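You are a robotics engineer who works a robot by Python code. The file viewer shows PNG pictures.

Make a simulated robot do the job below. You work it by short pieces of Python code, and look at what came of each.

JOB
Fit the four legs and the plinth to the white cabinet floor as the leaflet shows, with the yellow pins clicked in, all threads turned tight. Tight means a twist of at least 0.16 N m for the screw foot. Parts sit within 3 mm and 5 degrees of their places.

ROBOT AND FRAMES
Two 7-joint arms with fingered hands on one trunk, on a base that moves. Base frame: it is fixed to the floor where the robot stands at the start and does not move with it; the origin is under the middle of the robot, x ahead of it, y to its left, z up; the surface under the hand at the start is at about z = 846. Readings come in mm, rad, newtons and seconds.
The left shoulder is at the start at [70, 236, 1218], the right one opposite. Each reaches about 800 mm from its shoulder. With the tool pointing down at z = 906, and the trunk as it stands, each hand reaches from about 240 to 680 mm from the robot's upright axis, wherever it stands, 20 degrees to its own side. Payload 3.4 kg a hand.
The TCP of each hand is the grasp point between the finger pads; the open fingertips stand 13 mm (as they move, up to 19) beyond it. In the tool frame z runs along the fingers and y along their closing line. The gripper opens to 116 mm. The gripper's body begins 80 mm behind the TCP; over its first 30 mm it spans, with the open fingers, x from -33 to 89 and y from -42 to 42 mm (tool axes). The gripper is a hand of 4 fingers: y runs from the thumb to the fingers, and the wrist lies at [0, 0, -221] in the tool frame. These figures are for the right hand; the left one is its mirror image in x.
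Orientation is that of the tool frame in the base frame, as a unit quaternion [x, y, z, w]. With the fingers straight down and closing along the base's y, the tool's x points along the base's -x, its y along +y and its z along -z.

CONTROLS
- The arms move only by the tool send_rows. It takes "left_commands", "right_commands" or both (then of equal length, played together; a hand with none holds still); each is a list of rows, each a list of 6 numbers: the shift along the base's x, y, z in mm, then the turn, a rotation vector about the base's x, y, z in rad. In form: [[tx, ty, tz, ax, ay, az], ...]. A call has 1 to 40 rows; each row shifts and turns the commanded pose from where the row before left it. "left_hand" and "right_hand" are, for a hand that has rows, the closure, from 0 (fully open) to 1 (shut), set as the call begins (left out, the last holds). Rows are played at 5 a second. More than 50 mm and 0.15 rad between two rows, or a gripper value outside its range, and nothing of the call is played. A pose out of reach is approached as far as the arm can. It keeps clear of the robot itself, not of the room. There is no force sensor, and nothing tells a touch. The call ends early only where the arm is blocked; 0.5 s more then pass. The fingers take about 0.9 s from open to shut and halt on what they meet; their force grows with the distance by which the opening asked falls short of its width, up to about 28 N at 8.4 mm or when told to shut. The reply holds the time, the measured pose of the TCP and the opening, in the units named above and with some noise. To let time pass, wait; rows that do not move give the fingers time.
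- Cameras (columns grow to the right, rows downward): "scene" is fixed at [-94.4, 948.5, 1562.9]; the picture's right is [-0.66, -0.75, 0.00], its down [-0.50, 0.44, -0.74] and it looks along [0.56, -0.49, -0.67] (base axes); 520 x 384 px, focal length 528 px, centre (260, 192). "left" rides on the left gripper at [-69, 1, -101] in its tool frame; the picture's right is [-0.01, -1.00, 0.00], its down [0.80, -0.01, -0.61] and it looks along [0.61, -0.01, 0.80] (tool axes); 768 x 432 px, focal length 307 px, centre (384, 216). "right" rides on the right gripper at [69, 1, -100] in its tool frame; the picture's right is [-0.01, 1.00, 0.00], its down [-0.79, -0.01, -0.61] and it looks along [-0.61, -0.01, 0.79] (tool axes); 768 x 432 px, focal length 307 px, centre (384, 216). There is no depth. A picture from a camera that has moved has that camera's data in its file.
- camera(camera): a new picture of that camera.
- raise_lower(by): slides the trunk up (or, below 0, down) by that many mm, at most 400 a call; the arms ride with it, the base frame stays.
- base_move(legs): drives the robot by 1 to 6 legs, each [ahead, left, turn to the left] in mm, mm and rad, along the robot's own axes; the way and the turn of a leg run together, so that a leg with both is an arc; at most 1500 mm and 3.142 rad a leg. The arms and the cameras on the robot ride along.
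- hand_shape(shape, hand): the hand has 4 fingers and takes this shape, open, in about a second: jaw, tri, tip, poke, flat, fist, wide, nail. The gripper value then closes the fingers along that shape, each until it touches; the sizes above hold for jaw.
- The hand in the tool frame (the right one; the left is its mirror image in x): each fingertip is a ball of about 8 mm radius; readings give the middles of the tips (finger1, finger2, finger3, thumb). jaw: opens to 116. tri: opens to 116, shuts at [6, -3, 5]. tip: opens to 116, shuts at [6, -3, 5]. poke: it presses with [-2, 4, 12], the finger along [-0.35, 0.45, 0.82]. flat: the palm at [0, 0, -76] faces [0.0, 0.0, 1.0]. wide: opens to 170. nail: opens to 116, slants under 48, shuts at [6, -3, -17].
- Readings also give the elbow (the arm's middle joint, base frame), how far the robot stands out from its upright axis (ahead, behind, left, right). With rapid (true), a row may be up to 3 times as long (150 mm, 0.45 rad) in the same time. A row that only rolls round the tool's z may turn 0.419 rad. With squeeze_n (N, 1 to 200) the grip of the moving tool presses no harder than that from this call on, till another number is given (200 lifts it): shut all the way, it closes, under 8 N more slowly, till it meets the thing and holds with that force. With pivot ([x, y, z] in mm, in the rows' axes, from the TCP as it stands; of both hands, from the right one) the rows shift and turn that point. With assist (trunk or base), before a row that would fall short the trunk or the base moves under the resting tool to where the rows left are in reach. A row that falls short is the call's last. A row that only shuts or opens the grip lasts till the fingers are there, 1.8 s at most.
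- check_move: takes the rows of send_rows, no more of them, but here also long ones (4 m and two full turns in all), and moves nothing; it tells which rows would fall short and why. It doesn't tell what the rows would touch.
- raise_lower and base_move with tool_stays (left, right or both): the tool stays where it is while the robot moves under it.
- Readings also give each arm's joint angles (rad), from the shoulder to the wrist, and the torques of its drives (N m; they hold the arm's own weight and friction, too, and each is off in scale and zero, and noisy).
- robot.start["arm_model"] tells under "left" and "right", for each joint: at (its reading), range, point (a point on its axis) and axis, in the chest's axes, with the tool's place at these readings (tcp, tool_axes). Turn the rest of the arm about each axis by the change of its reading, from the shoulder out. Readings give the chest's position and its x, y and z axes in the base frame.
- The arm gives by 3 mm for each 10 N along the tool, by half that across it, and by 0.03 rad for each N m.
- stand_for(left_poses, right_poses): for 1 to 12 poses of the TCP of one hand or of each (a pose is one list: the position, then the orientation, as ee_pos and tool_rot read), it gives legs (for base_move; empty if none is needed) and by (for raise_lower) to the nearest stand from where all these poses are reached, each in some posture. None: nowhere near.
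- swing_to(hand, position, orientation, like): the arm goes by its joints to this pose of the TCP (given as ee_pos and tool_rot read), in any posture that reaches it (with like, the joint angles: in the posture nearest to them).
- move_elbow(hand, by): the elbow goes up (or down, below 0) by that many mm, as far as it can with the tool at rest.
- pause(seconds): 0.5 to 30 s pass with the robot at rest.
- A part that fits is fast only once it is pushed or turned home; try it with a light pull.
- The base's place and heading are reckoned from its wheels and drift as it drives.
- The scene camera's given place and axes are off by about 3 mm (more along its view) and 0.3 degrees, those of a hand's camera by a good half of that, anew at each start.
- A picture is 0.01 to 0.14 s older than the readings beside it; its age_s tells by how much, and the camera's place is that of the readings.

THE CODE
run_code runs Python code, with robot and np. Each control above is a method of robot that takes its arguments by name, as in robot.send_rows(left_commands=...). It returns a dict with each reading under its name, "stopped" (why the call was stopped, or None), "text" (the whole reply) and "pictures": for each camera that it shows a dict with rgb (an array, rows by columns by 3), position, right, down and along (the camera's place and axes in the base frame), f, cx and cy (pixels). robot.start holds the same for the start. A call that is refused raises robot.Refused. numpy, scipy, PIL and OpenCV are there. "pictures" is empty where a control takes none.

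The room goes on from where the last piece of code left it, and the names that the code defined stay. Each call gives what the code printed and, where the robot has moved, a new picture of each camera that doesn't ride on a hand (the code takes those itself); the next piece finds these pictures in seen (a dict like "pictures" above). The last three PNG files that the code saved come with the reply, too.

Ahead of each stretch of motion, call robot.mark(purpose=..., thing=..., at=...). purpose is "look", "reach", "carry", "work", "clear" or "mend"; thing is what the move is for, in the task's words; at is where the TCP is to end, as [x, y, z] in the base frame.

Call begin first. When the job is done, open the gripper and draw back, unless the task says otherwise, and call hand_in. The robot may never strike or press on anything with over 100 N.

Request:
begin()

```text
The code runs in /workdir/runs/start0.
clock: 0.0
left_ee_pos: [340.9, 446.4, 1153.3]
left_tool_rot: [0.0, 1.0, 0.0, -0.001]
left_grip_width: 115.7
left_shape: jaw
left_fingertips: [[-19.1, 65.6, 4.8], [19.3, 66.2, 5.3], [19.0, -65.5, 5.6], [-19.4, -65.7, 4.5]]
left_joint angles: [0.499, 2.035, -0.26, 1.936, -1.091, 1.672, -1.356]
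left_joint torques: [4.4, 7.46, 4.99, -2.54, 0.05, -0.05, 0.0]
left_elbow: [37.3, 482.2, 1332.0]
right_ee_pos: [449.3, 52.7, 1176.7]
right_tool_rot: [0.001, 1.0, -0.001, -0.001]
right_grip_width: 115.9
right_shape: jaw
right_fingertips: [[19.2, 65.8, 4.7], [-19.2, 66.1, 5.4], [-18.9, -65.6, 5.1], [18.8, -65.9, 5.2]]
right_joint angles: [1.716, -0.028, -1.148, 1.208, 1.562, -2.012, -0.305]
right_joint torques: [14.5, 1.41, 5.64, 0.39, 0.03, 0.06, -0.18]
right_elbow: [338.5, -201.4, 1269.9]
trunk travel left (down, up): [-725.0, 215.0]
robot x, y, heading: [-0.3, -0.5, -0.002]
stands out: [496.0, 263.0, 555.0, 295.0]
chest position: [2.3, 2.6, 1218.4]
chest axes: [[1.0, 0.0, -0.0022], [0.0, 1.0, -0.0018], [0.0022, 0.0018, 1.0]]
at 0 s; pictures: scene
```

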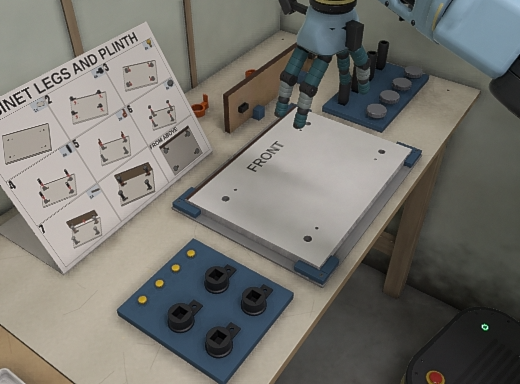

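```python
from PIL import Image
import json
print(robot.start.keys())
print(robot.start['arm_model'])
pics={}
for c in ['scene','left','right']:
    r=robot.camera(camera=c)
    p=r['pictures'][c]; pics[c]=p
    print(c,{k:v for k,v in p.items() if k!='rgb'})
    im=Image.fromarray(p['rgb'])
    if c=='scene': im=im.resize((1560,1152),Image.LANCZOS)
    else: im=im.resize((1536,864),Image.LANCZOS)
    im.save(c+'.png')
```

```text
dict_keys(['stopped', 'text', 'clock', 'left_ee_pos', 'left_tool_rot', 'left_grip_width', 'left_shape', 'left_fingertips', 'left_joint angles', 'left_joint torques', 'left_elbow', 'right_ee_pos', 'right_tool_rot', 'right_grip_width', 'right_shape', 'right_fingertips', 'right_joint angles', 'right_joint torques', 'right_elbow', 'trunk travel left (down, up)', 'robot x, y, heading', 'stands out', 'chest position', 'chest axes', 'pictures', 'arm_model'])
{'left': {'at': [0.49864, 2.0347, -0.26023, 1.93627, -1.09135, 1.67255, -1.35595], 'range': [[-1.15192, 2.96706], [-0.40143, 2.56563], [-2.56563, 2.56563], [0.03491, 2.51327], [-2.86234, 2.86234], [-2.00713, 2.00713], [-3.00197, 3.00197]], 'point': [[67.3, 167.0, 0.5], [67.3, 233.9, 0.7], [49.7, 307.2, 33.0], [36.0, 481.6, 116.0], [134.5, 486.1, 139.3], [335.0, 442.3, 160.8], [335.2, 442.4, 105.8]], 'axis': [[0.0, -1.0, -0.0018], [0.8772, -0.0009, 0.4802], [0.2148, -0.8936, -0.3941], [0.1893, 0.434, -0.8808], [-0.9716, 0.2123, -0.1042], [0.2131, 0.977, 0.0034], [-0.0034, -0.0027, 1.0]], 'slides': [False, False, False, False, False, False, False], 'tcp': [335.7, 442.9, -60.6], 'tool_axes': [[-1.0, 0.0, -0.0034], [0.0, 1.0, 0.0027], [0.0034, 0.0027, -1.0]]}, 'right': {'at': [1.71601, -0.02827, -1.1479, 1.20742, 1.5612, -2.01149, -0.30613], 'range': [[-1.15192, 2.96706], [-0.40143, 2.56563], [-2.56563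, 2.56563], [0.03491, 2.51327], [-2.86234, 2.86234], [-2.00713, 2.00713], [-3.00197, 3.00197]], 'point': [[67.3, -171.4, -0.1], [67.3, -238.3, -0.2], [148.4, -236.0, 11.9], [335.3, -204.5, 51.6], [389.0, -129.4, 93.1], [444.9, 48.4, 181.8], [445.1, 48.5, 126.8]], 'axis': [[0.0, -1.0, -0.0018], [0.147, 0.0018, -0.9891], [0.9887, 0.028, 0.1469], [-0.1225, -0.4119, 0.903], [0.2712, 0.8613, 0.4297], [0.9535, -0.3014, 0.0025], [0.0034, 0.0025, -1.0]], 'slides': [False, False, False, False, False, False, False], 'tcp': [445.7, 48.9, -39.6], 'tool_axes': [[-1.0, 0.0001, -0.0034], [0.0001, 1.0, 0.0025], [0.0034, 0.0025, -1.0]]}}
scene {'position': array([ -94.4,  948.5, 1562.9]), 'right': array([-0.6596, -0.7517,  0.    ]), 'down': array([-0.5033,  0.4416, -0.7428]), 'along': array([ 0.5583, -0.4899, -0.6695]), 'f': 527.5, 'cx': 260.0, 'cy': 192.0, 'age_s': 0.025}
left {'position': array([ 410.8,  446.3, 1255.6]), 'right': array([ 0.0103, -1.    ,  0.001 ]), 'down': array([-0.7939, -0.0076,  0.608 ]), 'along': array([-0.6079, -0.0072, -0.794 ]), 'f': 307.3, 'cx': 384.0, 'cy': 216.0, 'age_s': 0.036}
right {'position': array([ 381.8,   54.6, 1277.2]), 'right': array([ 0.0073,  1.    , -0.0012]), 'down': array([ 0.7965, -0.0051,  0.6046]), 'along': array([ 0.6046, -0.0053, -0.7965]), 'f': 307.3, 'cx': 384.0, 'cy': 216.0, 'age_s': 0.055}
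at 0 s; pictures: scene.png, left.png, right.png
```

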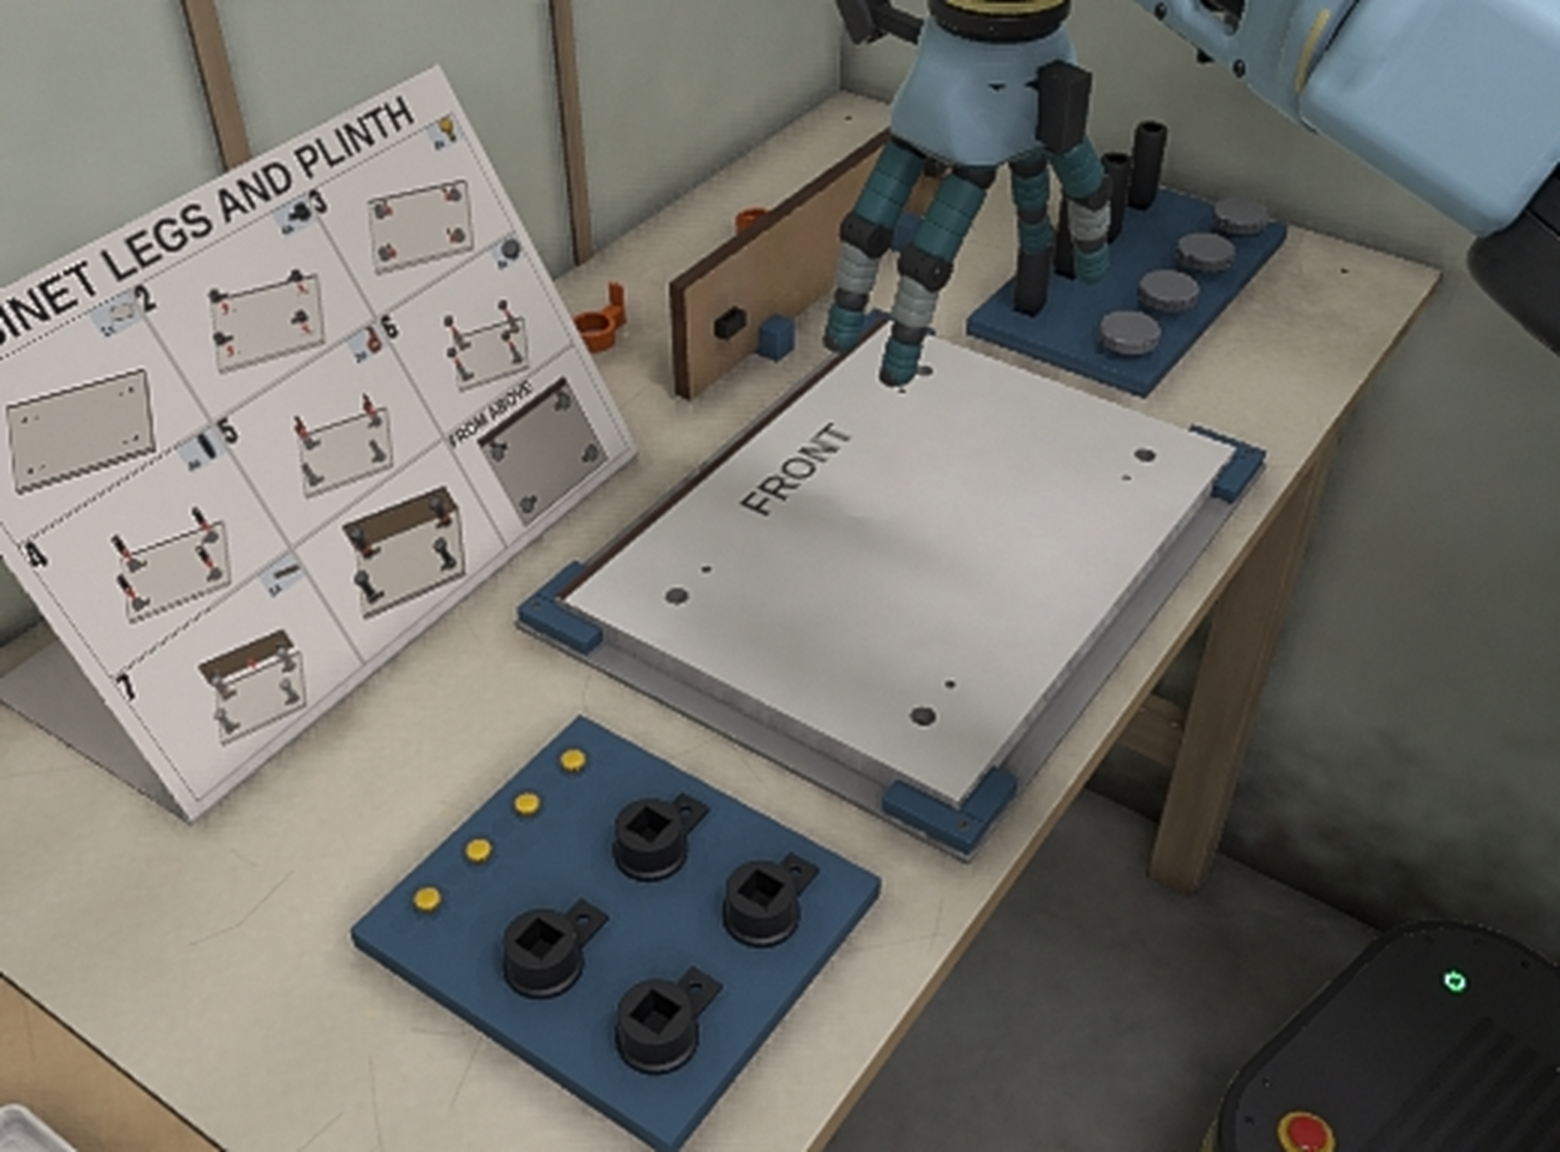

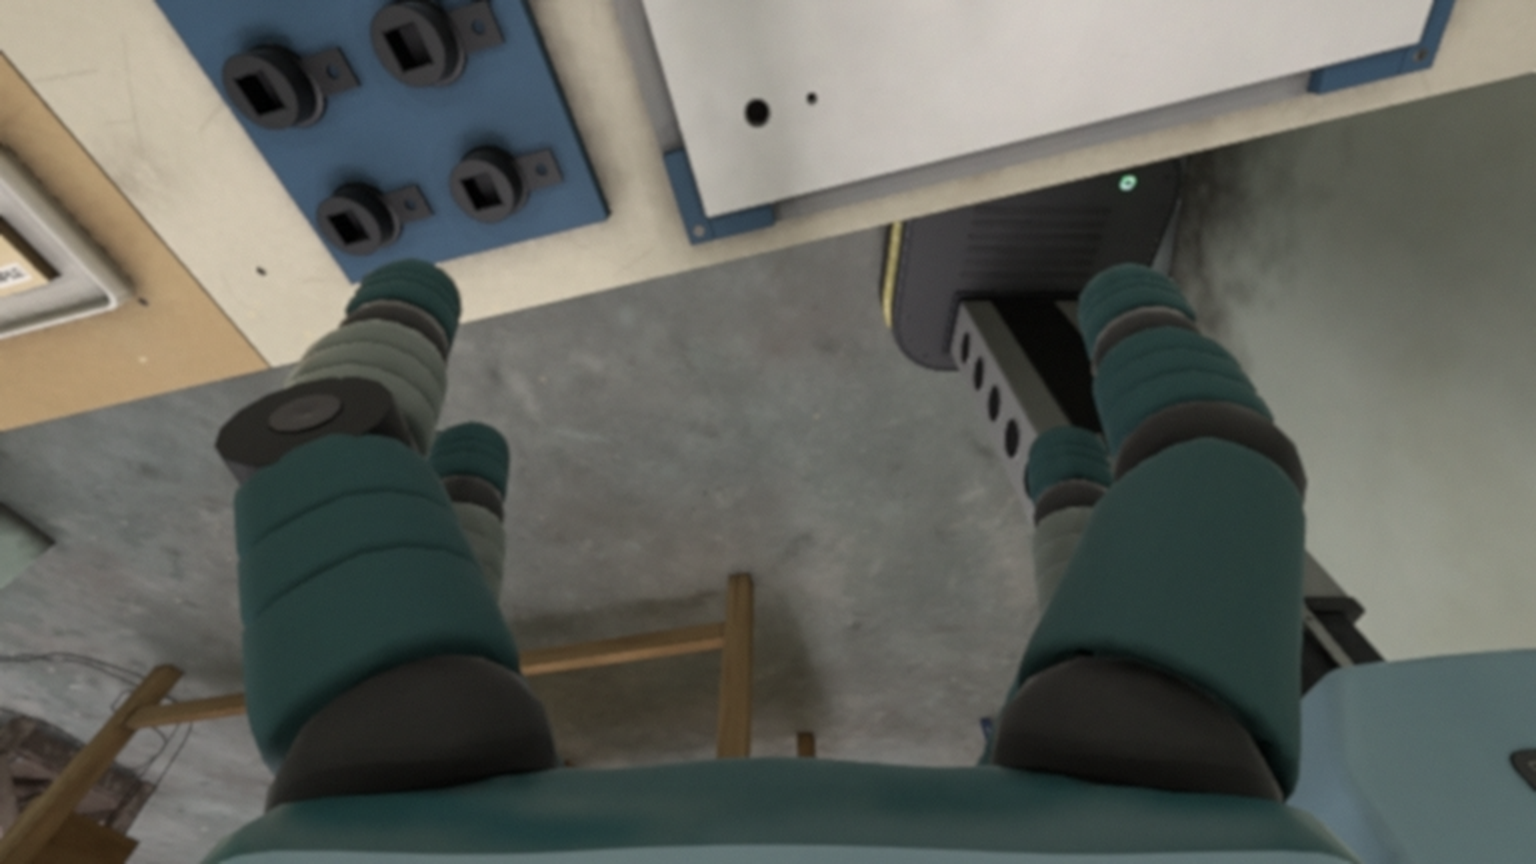

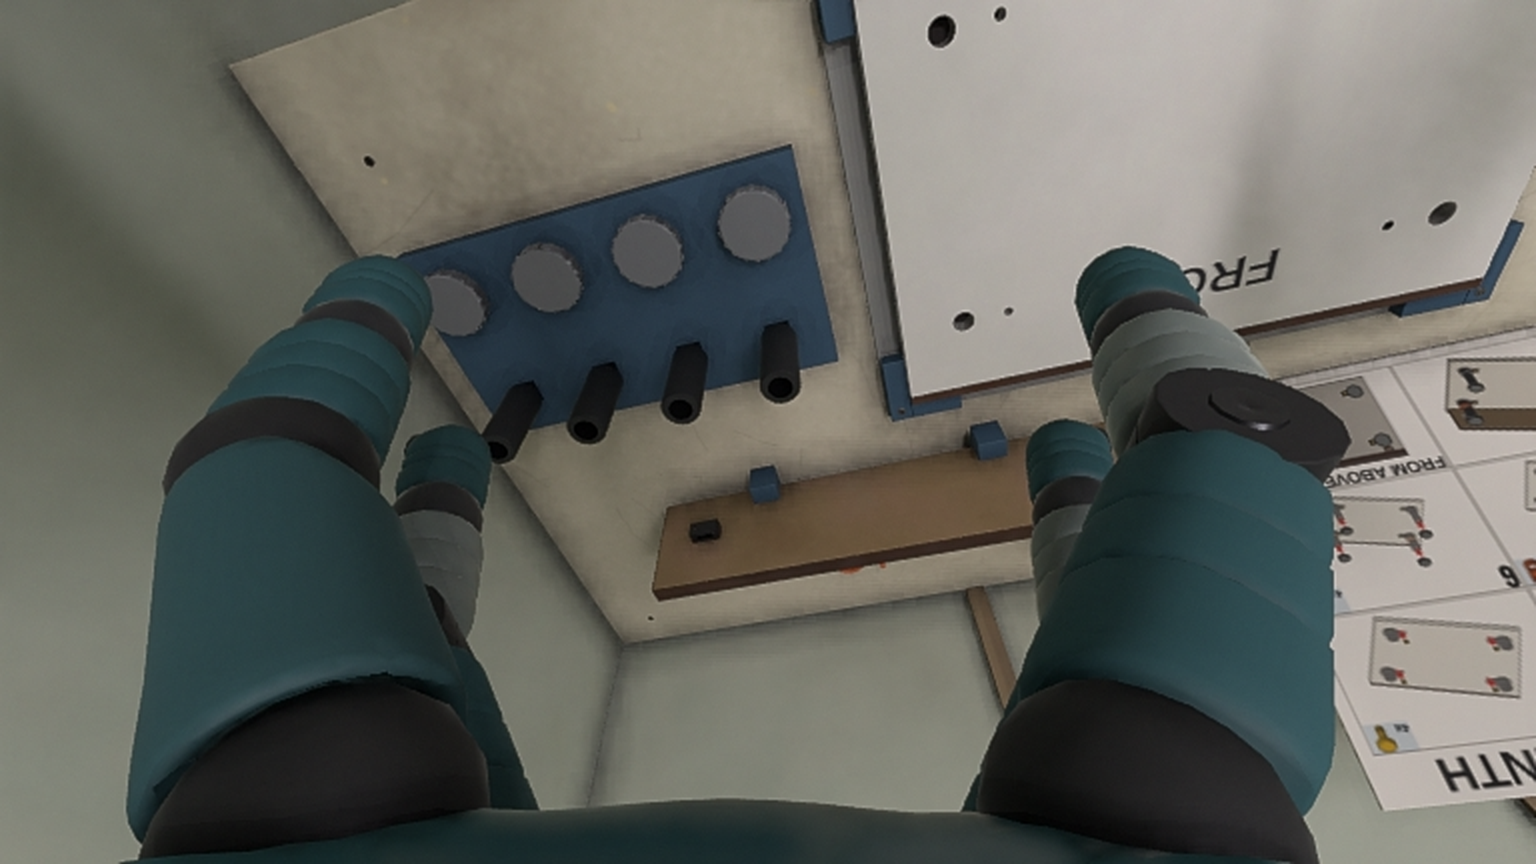

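```python
import cv2, os
from scipy.spatial.transform import Rotation as Rot
np.set_printoptions(precision=3,suppress=True,linewidth=160)
def grab(c,n=1):
    acc=None; P=[]
    for i in range(n):
        r=robot.camera(camera=c); p=r['pictures'][c]
        acc=p['rgb'].astype(float) if acc is None else acc+p['rgb']
        P.append(p)
    q=dict(P[-1]); q['rgb']=(acc/n).round().astype(np.uint8); q['f32']=(acc/n).astype(np.float32)
    for k in ['position','right','down','along']:
        q[k]=np.mean([x[k] for x in P],axis=0)
    q['r']={k:v for k,v in r.items() if k not in('pictures','text')}
    return q
def ray(p,u,v):
    d=p['along']+p['right']*(u-p['cx'])/p['f']+p['down']*(v-p['cy'])/p['f']
    return d/np.linalg.norm(d)
def onz(p,u,v,z):
    d=ray(p,u,v); return p['position']+d*(z-p['position'][2])/d[2]
def proj(p,X):
    X=np.asarray(X,float)-p['position']
    w=X@p['along']
    return np.stack([p['cx']+p['f']*(X@p['right'])/w,p['cy']+p['f']*(X@p['down'])/w],-1)
def tri(obs):
    A=np.zeros((3,3));b=np.zeros(3)
    for p,u,v in obs:
        d=ray(p,u,v);M=np.eye(3)-np.outer(d,d);A+=M;b+=M@p['position']
    X=np.linalg.solve(A,b)
    return X,[np.round(proj(p,X)-[u,v],2) for p,u,v in obs]
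def crop(p,x0,y0,x1,y1,s=6,name='crop.png',gam=1.0,grid=0):
    im=p['f32'] if 'f32' in p else p['rgb'].astype(np.float32)
    im=cv2.resize(im[y0:y1,x0:x1],None,fx=s,fy=s,interpolation=cv2.INTER_CUBIC)
    im=(255*(np.clip(im,0,255)/255)**gam).astype(np.uint8).copy()
    if grid:
        for x in range((x0//grid+1)*grid,x1,grid):
            X=int((x-x0+.5)*s); cv2.line(im,(X,0),(X,8),(255,255,0),1); cv2.putText(im,str(x),(X+2,20),0,0.4,(255,255,0),1)
        for y in range((y0//grid+1)*grid,y1,grid):
            Y=int((y-y0+.5)*s); cv2.line(im,(0,Y),(8,Y),(255,255,0),1); cv2.putText(im,str(y),(10,Y+4),0,0.4,(255,255,0),1)
    if name: Image.fromarray(im).save(name)
    return im
S0=grab('scene',16); L0=grab('left',8); R0=grab('right',8)
print(S0['r']['clock'])
crop(S0,0,15,220,280,s=6,name='a.png')
crop(R0,630,160,768,410,s=6,name='b.png')
im=Image.open('b.png').rotate(180); im.save('b.png')
```

```text
Traceback (most recent call last):
  File "code2", line 43, in <module>
    print(S0['r']['clock'])
          ~~~~~~~^^^^^^^^^
KeyError: 'clock'
at 0 s; pictures: none, as the robot has not moved
```

```python
print(S0['r'])
crop(S0,0,15,220,280,s=6,name='a.png')
crop(R0,630,160,768,410,s=6,name='b.png')
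im=Image.open('b.png').rotate(180); im.save('b.png')
```

```text
{'stopped': None, 'taken': ''}
at 0 s; pictures: a.png, b.png
```

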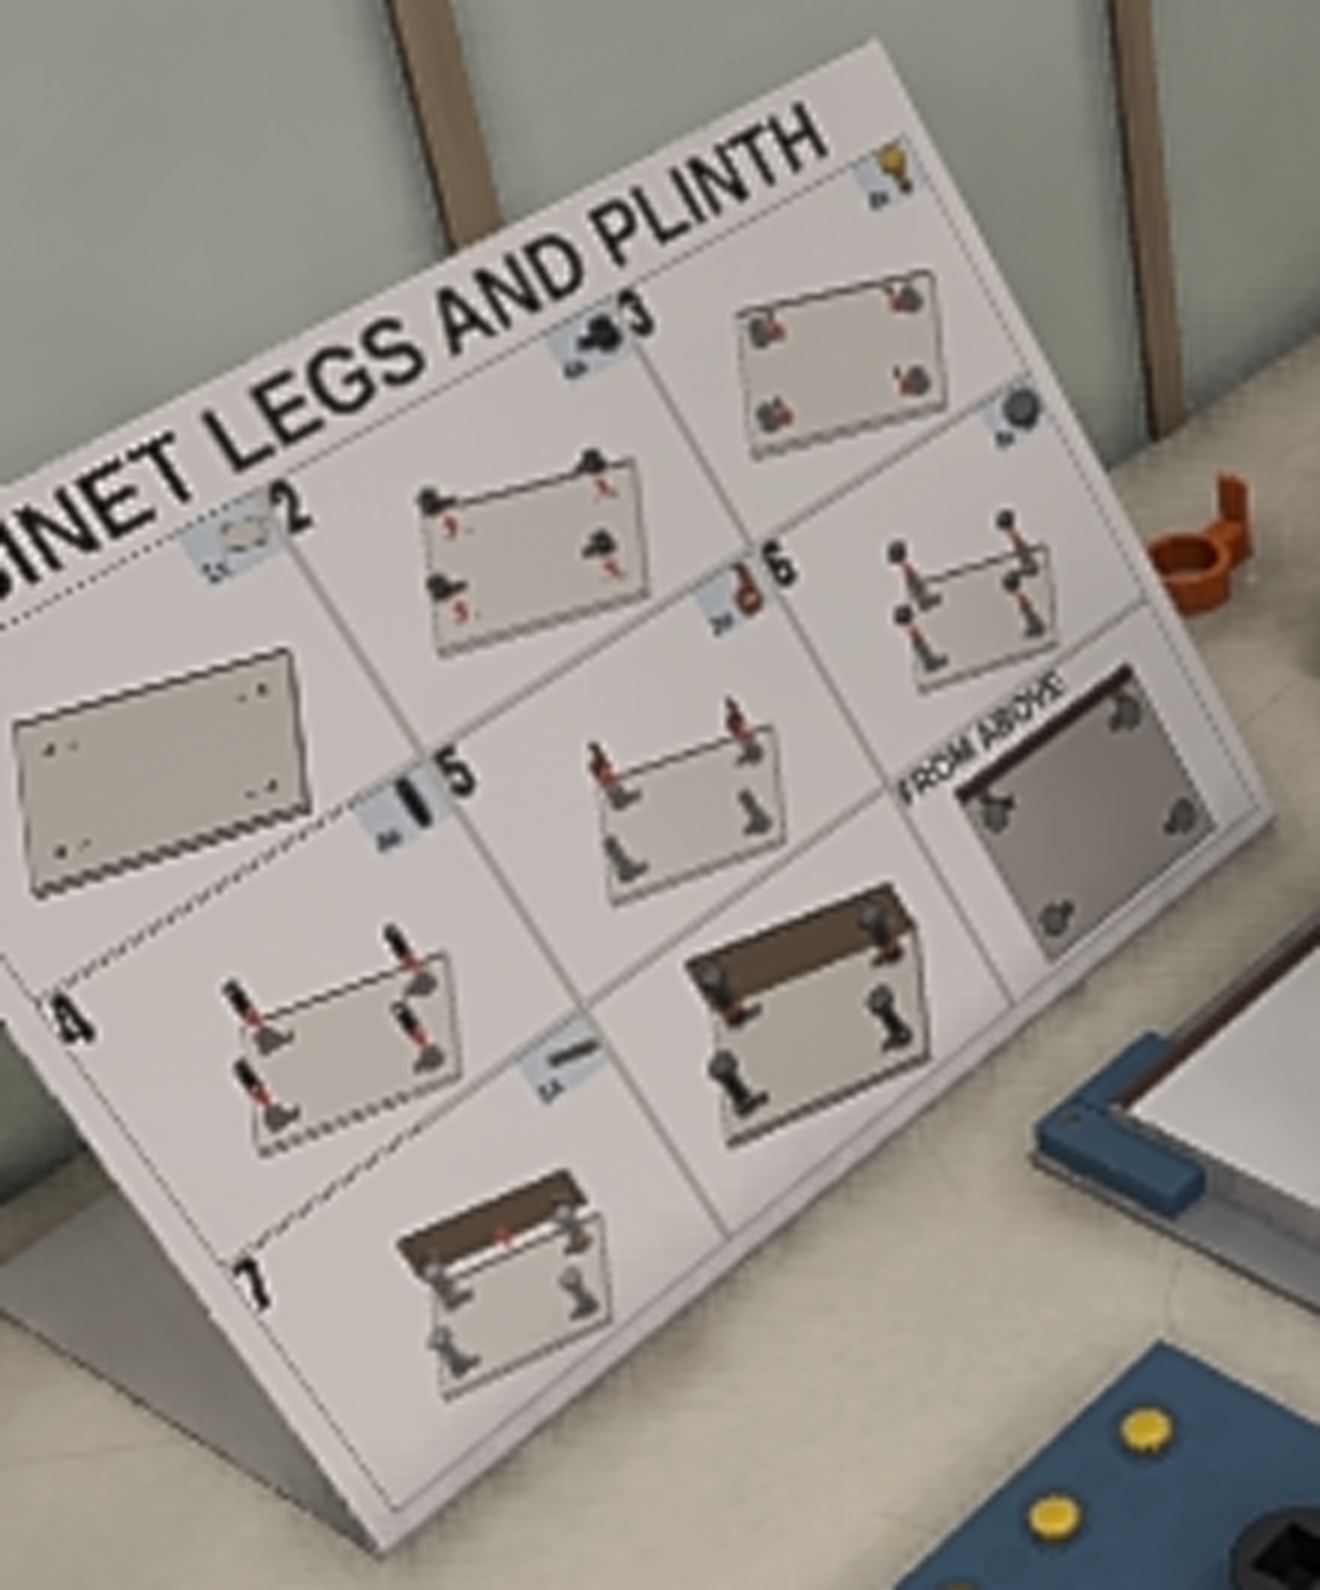

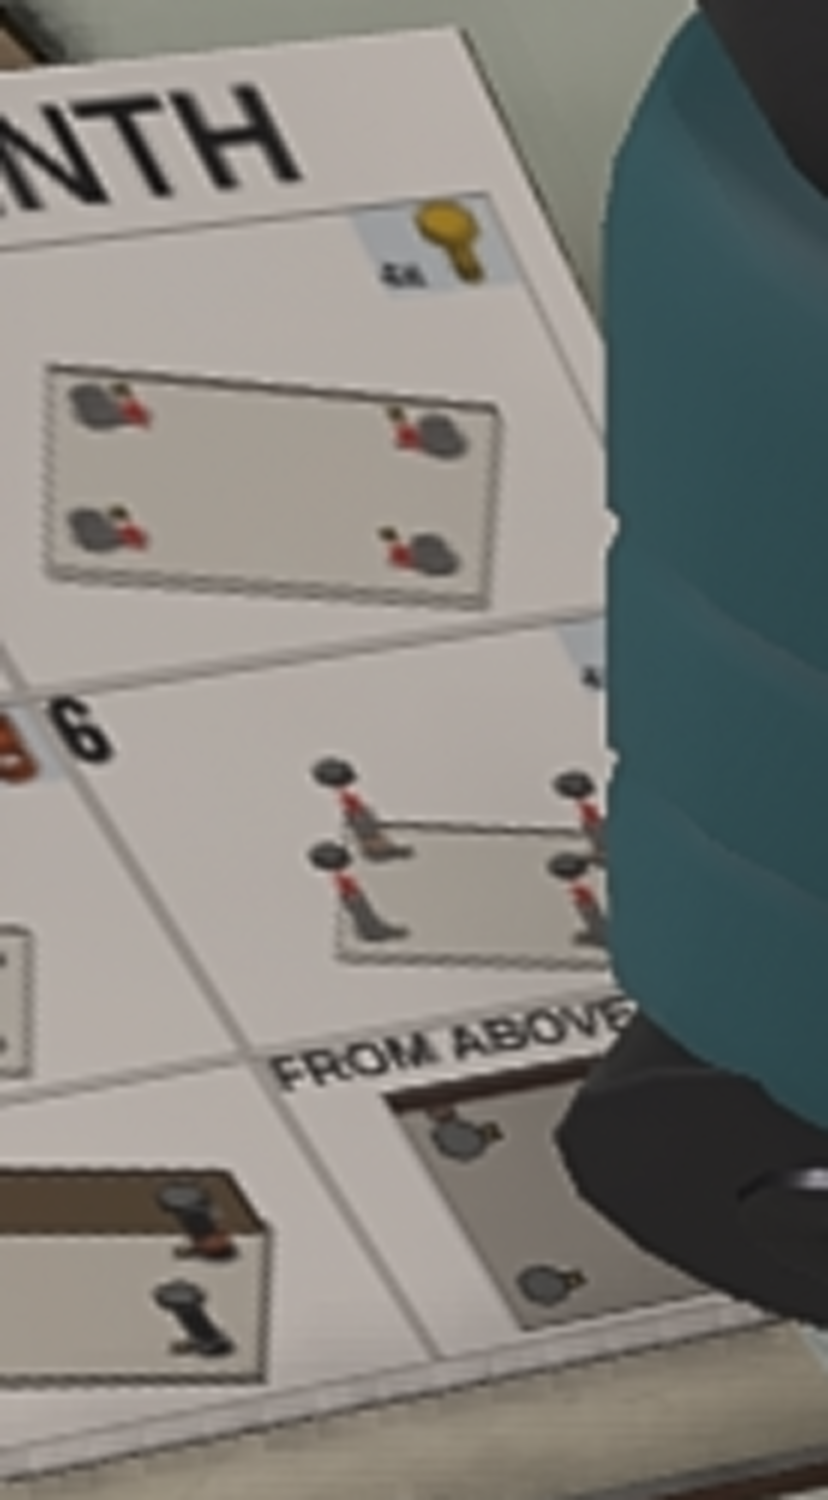

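```python
crop(S0,110,230,300,384,s=8,name='a.png',gam=0.6,grid=10)
crop(L0,90,0,420,150,s=5,name='b.png',gam=0.6,grid=10)
crop(R0,190,60,520,310,s=5,name='c.png',gam=0.6,grid=10)
```

```text
at 0 s; pictures: a.png, b.png, c.png
```

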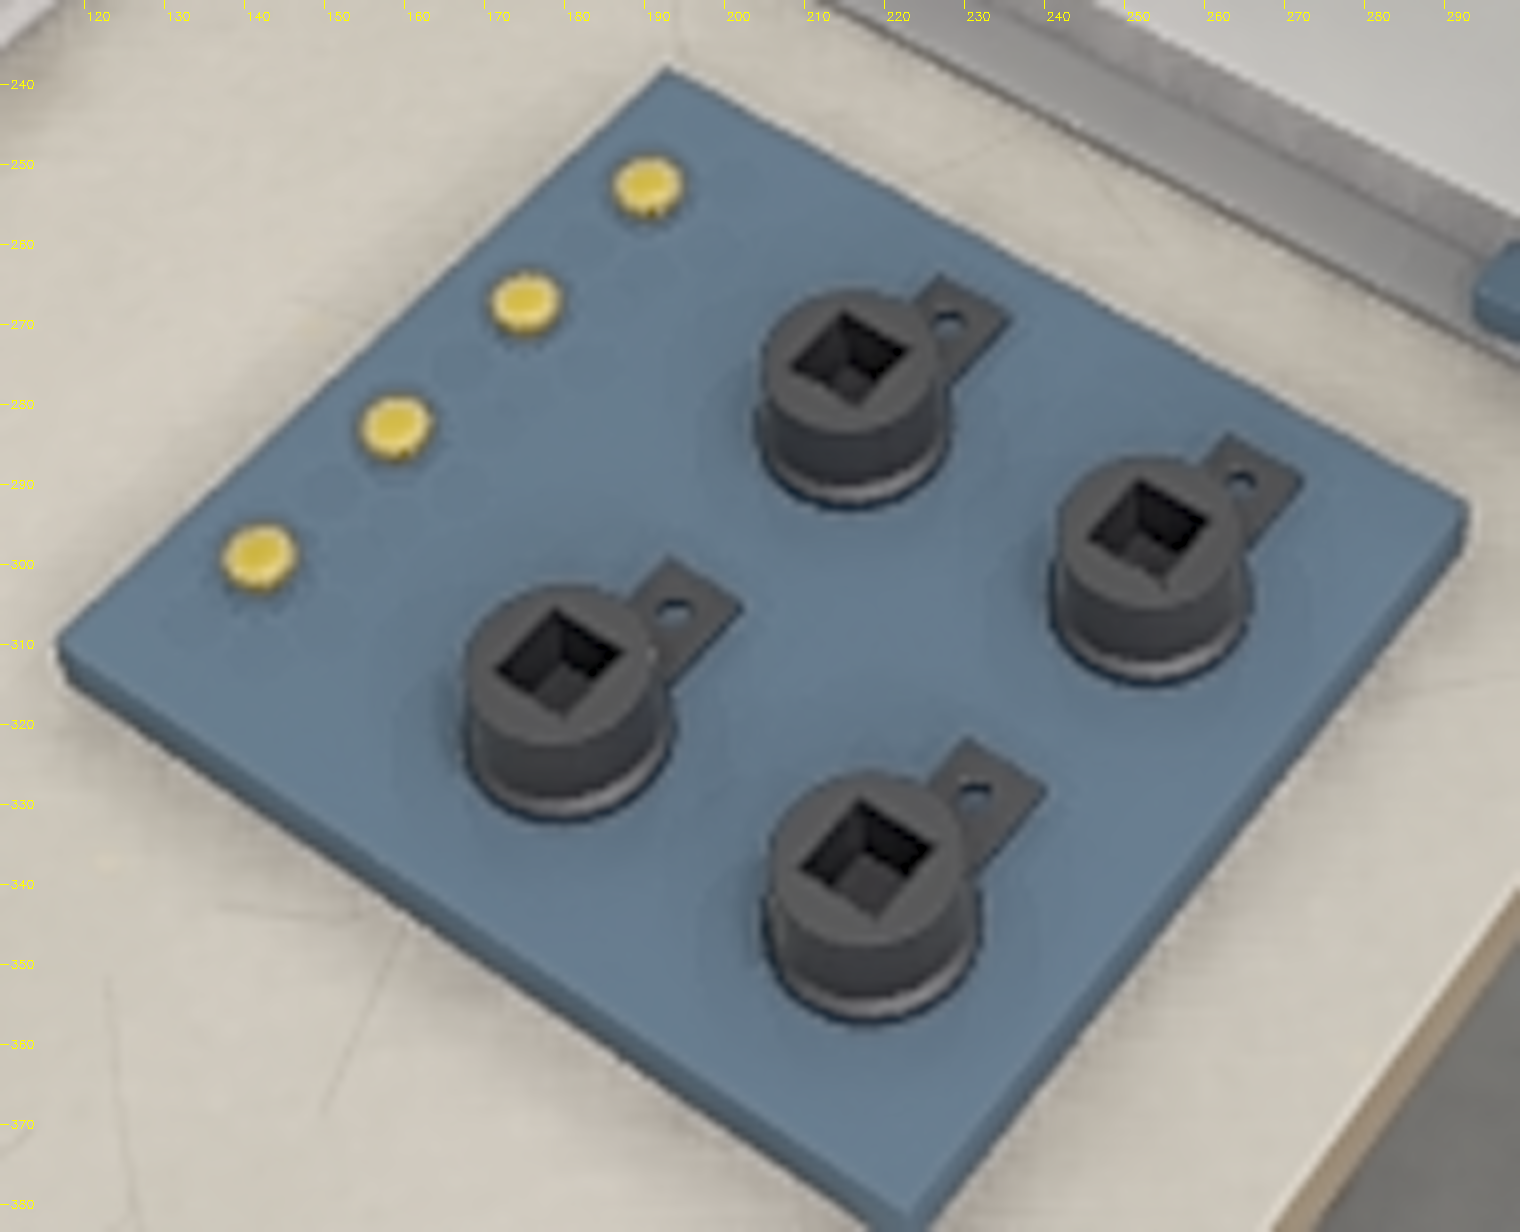

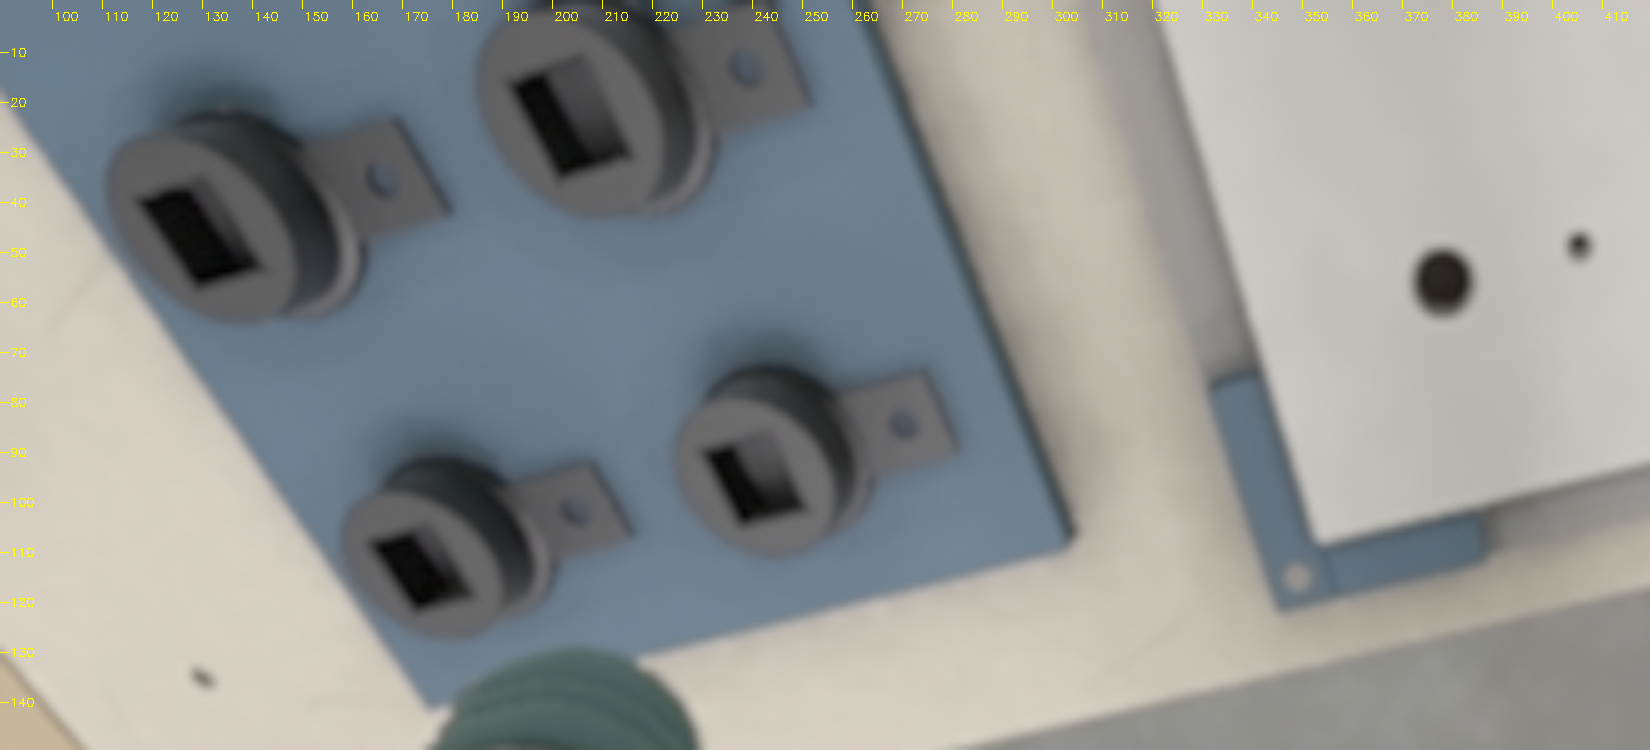

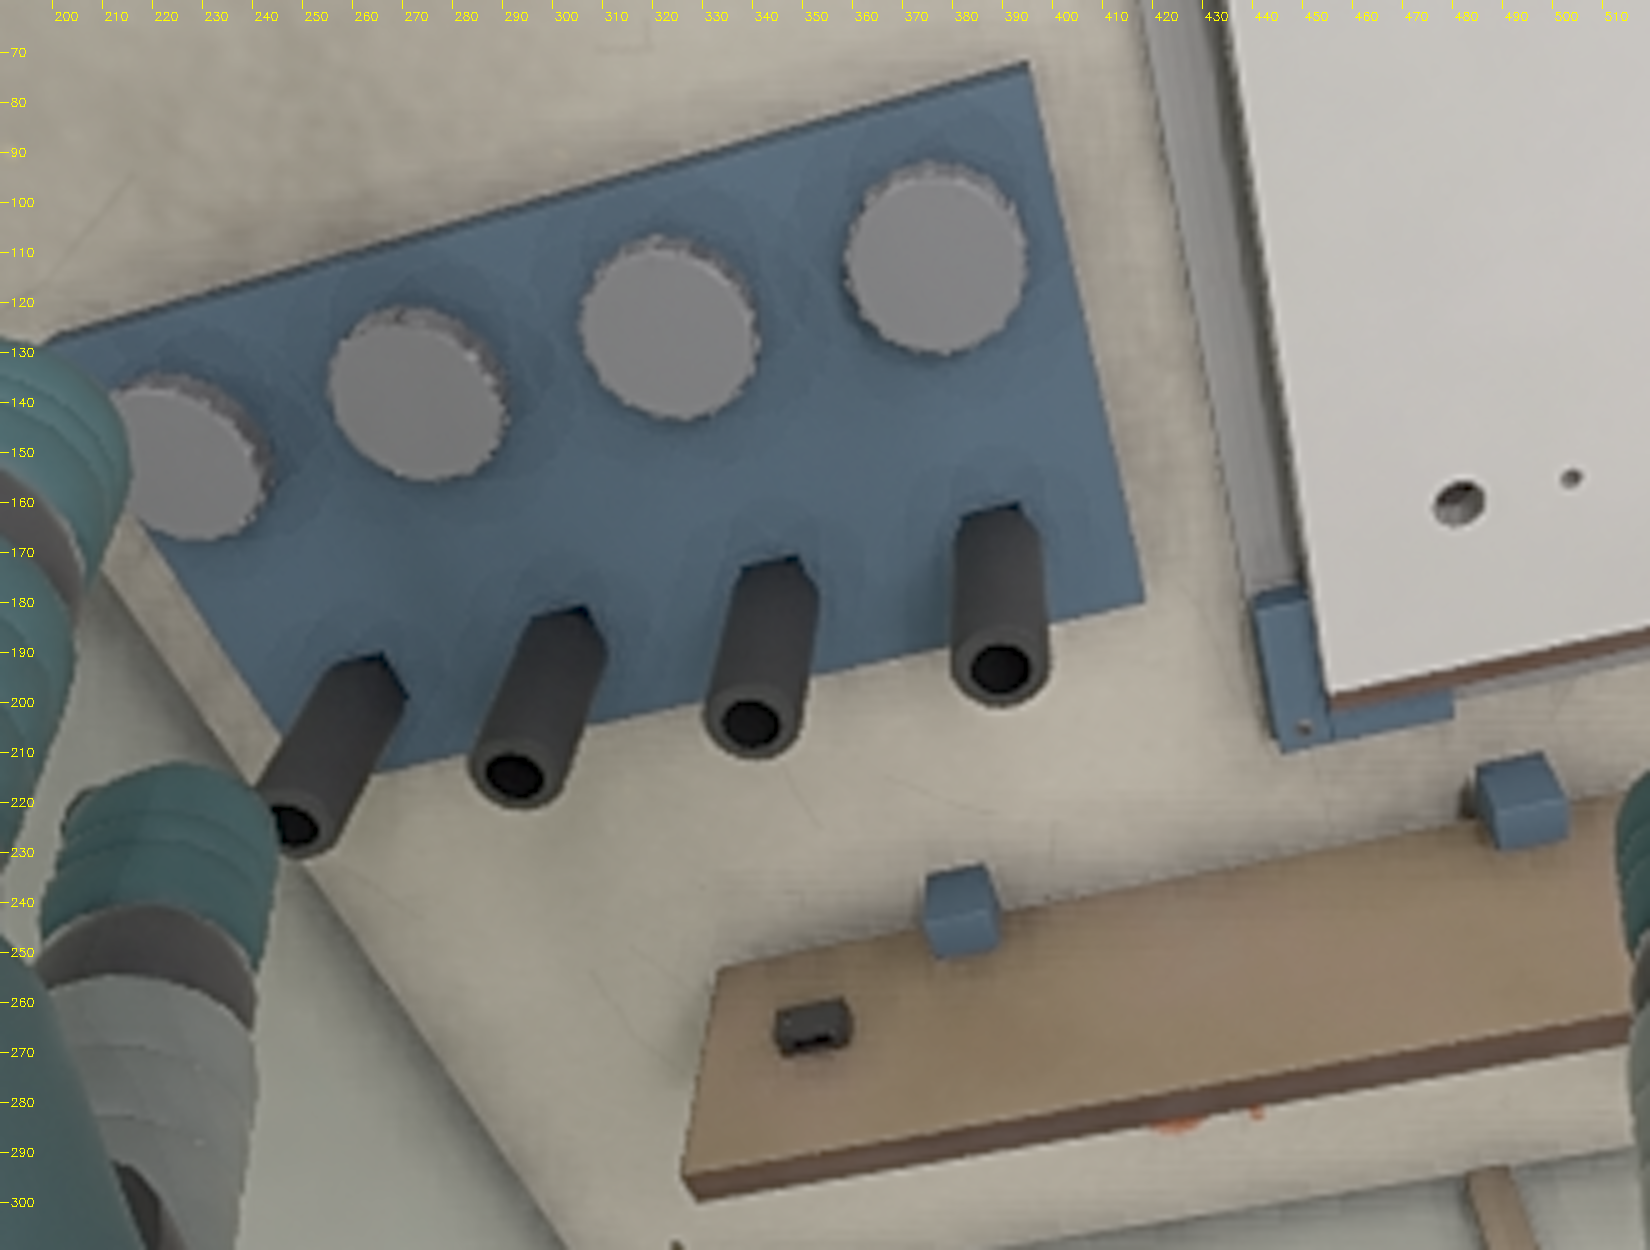

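```python
def gray(p): return (p['f32'] if 'f32' in p else p['rgb'].astype(np.float32)).mean(2)
def blob(p,u,v,r=8,frac=0.25,dark=True,img=None):
    g=gray(p) if img is None else img
    for it in range(2):
        x0,y0=max(int(round(u))-r,0),max(int(round(v))-r,0)
        w=g[y0:int(round(v))+r+1,x0:int(round(u))+r+1]
        bg=np.median(np.r_[w[0],w[-1],w[:,0],w[:,-1]])
        d=(bg-w) if dark else (w-bg)
        m=np.clip((d/d.max()-frac*0.4)/frac,0,1)
        n,lab=cv2.connectedComponents((m>0).astype(np.uint8))
        k=lab[np.unravel_index(d.argmax(),d.shape)]
        m=m*(lab==k)
        ys,xs=np.mgrid[:w.shape[0],:w.shape[1]]
        u,v=x0+(m*xs).sum()/m.sum(),y0+(m*ys).sum()/m.sum()
    return u,v,m.sum()
# names: FL front-left(y+), FR, BL (near left), BR
sc={'FL':(225,198.5),'FLs':(235,189.5),'BL':(307.5,238.5),'BLs':(316.5,227.7),'BR':(381.5,151.5),'BRs':(375,159),'FRs':(300.5,129.8)}
rc={'FL':(721,106),'FLs':(693.5,112.5),'BR':(470.5,15.5),'BRs':(500,7),'FR':(481.5,160),'FRs':(504,155.5)}
lc={'BL':(378,56),'BLs':(405.5,48.5)}
O={}
for nm,p,d in [('S',S0,sc),('R',R0,rc),('L',L0,lc)]:
    for k,(u,v) in d.items():
        rr=(3 if k.endswith('s') else 6) if nm=='S' else (6 if k.endswith('s') else 11)
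        b=blob(p,u,v,rr,0.5); O.setdefault(k,[]).append((p,b[0],b[1])); print(nm,k,np.round(b,2),onz(p,b[0],b[1],846))
for k,o in O.items():
    if len(o)>1: print(k,tri(o))
crop(S0,170,20,440,180,s=6,name='a.png',gam=0.7,grid=10)
```

```text
S FL [225.18 198.21  31.7 ] [535.468 488.619 846.   ]
S FLs [234.93 189.45   5.46] [543.017 457.249 846.   ]
S BL [307.32 238.36  40.45] [349.418 442.603 846.   ]
S BLs [316.17 227.64   6.4 ] [357.908 410.484 846.   ]
S BR [381.24 151.36  21.83] [427.19  132.751 846.   ]
S BRs [374.94 158.77   3.87] [419.373 163.91  846.   ]
S FRs [298.75 126.34  24.28] [616.854 202.965 846.   ]
R FL [720.78 106.09 102.67] [521.16  519.145 846.   ]
R FLs [693.55 112.39  15.75] [529.651 486.751 846.   ]
R BR [470.36  15.2  169.03] [412.986 155.557 846.   ]
R BRs [499.68   6.58  29.87] [404.823 188.207 846.   ]
R FR [481.61 160.    65.69] [601.316 203.525 846.   ]
R FRs [503.84 155.2   11.9 ] [593.423 236.044 846.   ]
L BL [378.16  55.97 131.55] [339.007 452.109 846.   ]
L BLs [405.39  48.71  20.  ] [347.079 419.845 846.   ]
FL (array([516.907, 500.666, 864.541]), [array([0.66, 0.61]), array([0.3 , 1.33])])
FLs (array([524.955, 469.823, 864.109]), [array([0.56, 0.51]), array([0.26, 1.13])])
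BL (array([341.294, 451.903, 859.149]), [array([-0.  , -0.01]), array([0.06, 0.  ])])
BLs (array([349.234, 420.755, 859.721]), [array([ 0.03, -0.01]), array([ 0.02, -0.03])])
BR (array([413.059, 152.172, 863.377]), [array([0.67, 0.23]), array([0.44, 1.4 ])])
BRs (array([405.092, 183.285, 863.985]), [array([0.63, 0.23]), array([0.37, 1.34])])
FRs (array([587.126, 228.603, 869.442]), [array([1.61, 1.43]), array([0.88, 3.27])])
at 0 s; pictures: a.png
```

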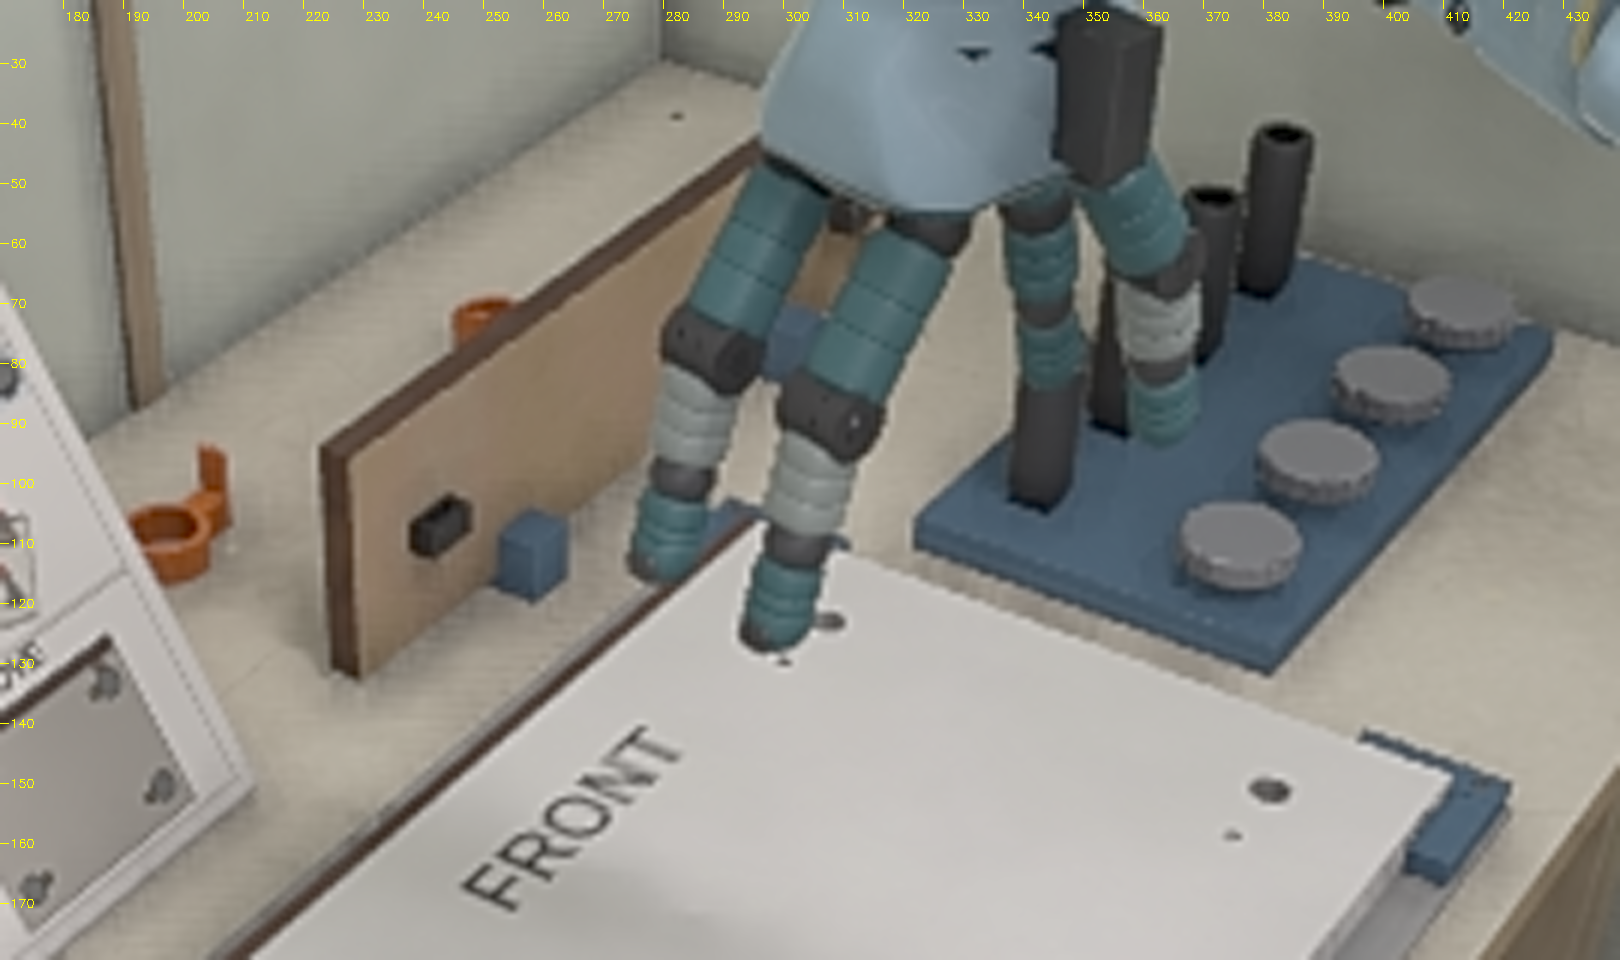

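```python
for k in ['FL','BL','BR']:
    print(k,onz(O[k][0][0],O[k][0][1],O[k][0][2],862))
for k in ['FL','BR','FR']:
    print('R',k,onz(O[k][-1][0],O[k][-1][1],O[k][-1][2],862))
TH=np.radians(14.0)
def tb(X,th=TH):
    X=np.asarray(X); return np.array([X[0]*np.cos(th)+X[1]*np.sin(th),-X[0]*np.sin(th)+X[1]*np.cos(th),X[2]])
def show(n,X): print(n,np.round(X,1),'table',np.round(tb(X),1))
def T(n,obs):
    X,e=tri(obs); print(n,np.round(X,1),'table',np.round(tb(X),1),e); return X
cS=lambda X,Y,x0=110,y0=230,s=8:(S0,x0+X/s-.5,y0+Y/s-.5)
cL=lambda X,Y,x0=90,y0=0,s=5:(L0,x0+X/s-.5,y0+Y/s-.5)
cR=lambda X,Y,x0=190,y0=60,s=5:(R0,x0+X/s-.5,y0+Y/s-.5)
cS2=lambda X,Y:cS(X,Y,170,20,6)
# sockets top centres
T('sockA(far,right)',[cS(850,358),cL(572,117)])
T('sockB(near,right)',[cS(1148,532),cL(756,477)])
T('sockC(far,left)',[cS(560,662),cL(200,232)])
T('sockD(near,left)',[cS(867,857),cL(421,568)])
T('tabA',[cS(950,322),cL(746,68)]);T('tabB',[cS(1241,481),cL(904,426)]);T('tabC',[cS(676,609),cL(383,178)]);T('tabD',[cS(976,793),cL(576,511)])
T('tray corner',[cS(1468,508),cL(1068,548)])
for X,Y in [(648,184),(525,300),(396,425),(259,555)]:
    show('pin',onz(*cS(X,Y),862))
T('foot1',[cS2(1240,537),cR(936,265)]);T('foot2',[cS2(1317,453),cR(669,335)]);T('foot3',[cS2(1390,376),cR(416,402)])
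T('tube3',[cS2(1212,197),cR(514,775)]);T('tube4',[cS2(1283,133),cR(290,825)])
T('tray2 corner',[cS2(1272,655),cR(1028,70)]);T('tray2 corner',[cS2(915,522),cR(1144,602)])
T('table screw',[cS2(677,116),cR(677,1246)])
T('table screw2',[(S0,447.7,90),(R0,184.2,80)])
T('table corner',[(S0,480,90),(R0,114.5,33)])
T('block',[cS2(533,527),cR(1530,830)])
for n,u,v,z in [('edge',270,383,846),('edge',480,90,846),('clip1',197,109,855),('clip2',251,73,855),('plinth L bottom',229.5,132,846),('leaflet corner',212,152,846),('leaflet corner',63,274,846),('base',410,365,300),('base',470,308,300),('leg',392,297,0)]:
    show(n,onz(S0,u,v,z))
show('plinth R bottom',onz(*cR(720,968),846))
```

```text
FL [521.411 498.882 862.   ]
BL [339.513 453.894 862.   ]
BR [415.549 150.957 862.   ]
R FL [515.989 501.908 862.   ]
R BR [411.829 151.811 862.   ]
R FR [593.171 197.999 862.   ]
sockA(far,right) [373.8 635.  875.5] table [516.3 525.7 875.5] [array([0.14, 0.04]), array([-0.21, -0.23])]
sockB(near,right) [300.3 616.8 874.2] table [440.6 525.9 874.2] [array([0.1 , 0.01]), array([-0.09, -0.12])]
sockC(far,left) [351.4 723.5 875.6] table [516.  617.  875.6] [array([0.04, 0.02]), array([-0.1 , -0.11])]
sockD(near,left) [277.9 705.3 875.4] table [440.3 617.1 875.4] [array([0.08, 0.02]), array([-0.1 , -0.11])]
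tabA [381.2 603.8 855.5] table [516.  493.6 855.5] [array([0.03, 0.  ]), array([-0.03, -0.08])]
tabB [307.7 585.1 856.2] table [440.1 493.3 856.2] [array([0.14, 0.01]), array([-0.12, -0.16])]
tabC [359.6 691.8 855.2] table [516.3 584.3 855.2] [array([0.13, 0.04]), array([-0.2 , -0.21])]
tabD [286.  673.5 855.4] table [440.4 584.3 855.4] [array([0.11, 0.03]), array([-0.12, -0.13])]
tray corner [275.6 550.8 849.1] table [400.6 467.8 849.1] [array([-0.05,  0.  ]), array([0.09, 0.03])]
pin [451.2 632.5 862. ] table [590.8 504.6 862. ]
pin [441.7 671.6 862. ] table [591.1 544.8 862. ]
pin [431.5 711.  862. ] table [590.7 585.5 862. ]
pin [421.9 750.1 862. ] table [590.8 625.8 862. ]
foot1 [518.6  44.  873.4] table [513.8 -82.8 873.4] [array([0.42, 0.19]), array([0.34, 0.8 ])]
foot2 [537.5 -28.5 873.2] table [ 514.6 -157.7  873.2] [array([0.58, 0.24]), array([0.53, 1.06])]
foot3 [ 556.5 -101.6  872.5] table [ 515.3 -233.2  872.5] [array([0.58, 0.21]), array([0.59, 1.01])]
tube3 [644.3 -77.7 928.8] table [ 606.3 -231.3  928.8] [array([0.39, 0.3 ]), array([0.29, 0.86])]
tube4 [ 661.5 -146.1  929.4] table [ 606.5 -301.8  929.4] [array([0.37, 0.28]), array([0.29, 0.81])]
tray2 corner [477.   68.6 850. ] table [479.4 -48.9 850. ] [array([0.79, 0.31]), array([0.62, 1.49])]
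tray2 corner [633.2 107.2 851.8] table [640.3 -49.2 851.8] [array([0.14, 0.1 ]), array([0.1 , 0.28])]
table screw [983.8 -87.5 839.4] table [ 933.4 -322.9  839.4] [array([0.03, 0.04]), array([0.02, 0.11])]
table screw2 [ 485.1 -214.7  837.6] table [ 418.8 -325.7  837.6] [array([0.55, 0.02]), array([0.85, 0.85])]
table corner [ 429.9 -279.1  837.3] table [ 349.6 -374.9  837.3] [array([ 0.56, -0.09]), array([1.17, 0.88])]
block [715.2 243.  867.4] table [752.7  62.8 867.4] [array([0.13, 0.15]), array([0.09, 0.31])]
edge [183.3 685.5 846. ] table [343.7 620.8 846. ]
edge [ 424.4 -263.2  846. ] table [ 348.1 -358.   846. ]
clip1 [823.1 346.9 855. ] table [882.6 137.5 855. ]
clip2 [869.  135.2 855. ] table [875.9 -79.1 855. ]
plinth L bottom [706.7 339.9 846. ] table [767.9 158.8 846. ]
leaflet corner [673.1 416.5 846. ] table [753.9 241.3 846. ]
leaflet corner [569.  820.2 846. ] table [750.5 658.1 846. ]
base [190.1 175.6 300. ] table [226.9 124.4 300. ]
base [ 186.2 -100.9  300. ] table [ 156.2 -142.9  300. ]
leg [ 466.  -179.9    0. ] table [ 408.6 -287.2    0. ]
plinth R bottom [798.8 -46.9 846. ] table [ 763.8 -238.8  846. ]
at 0 s; pictures: none, as the robot has not moved
```

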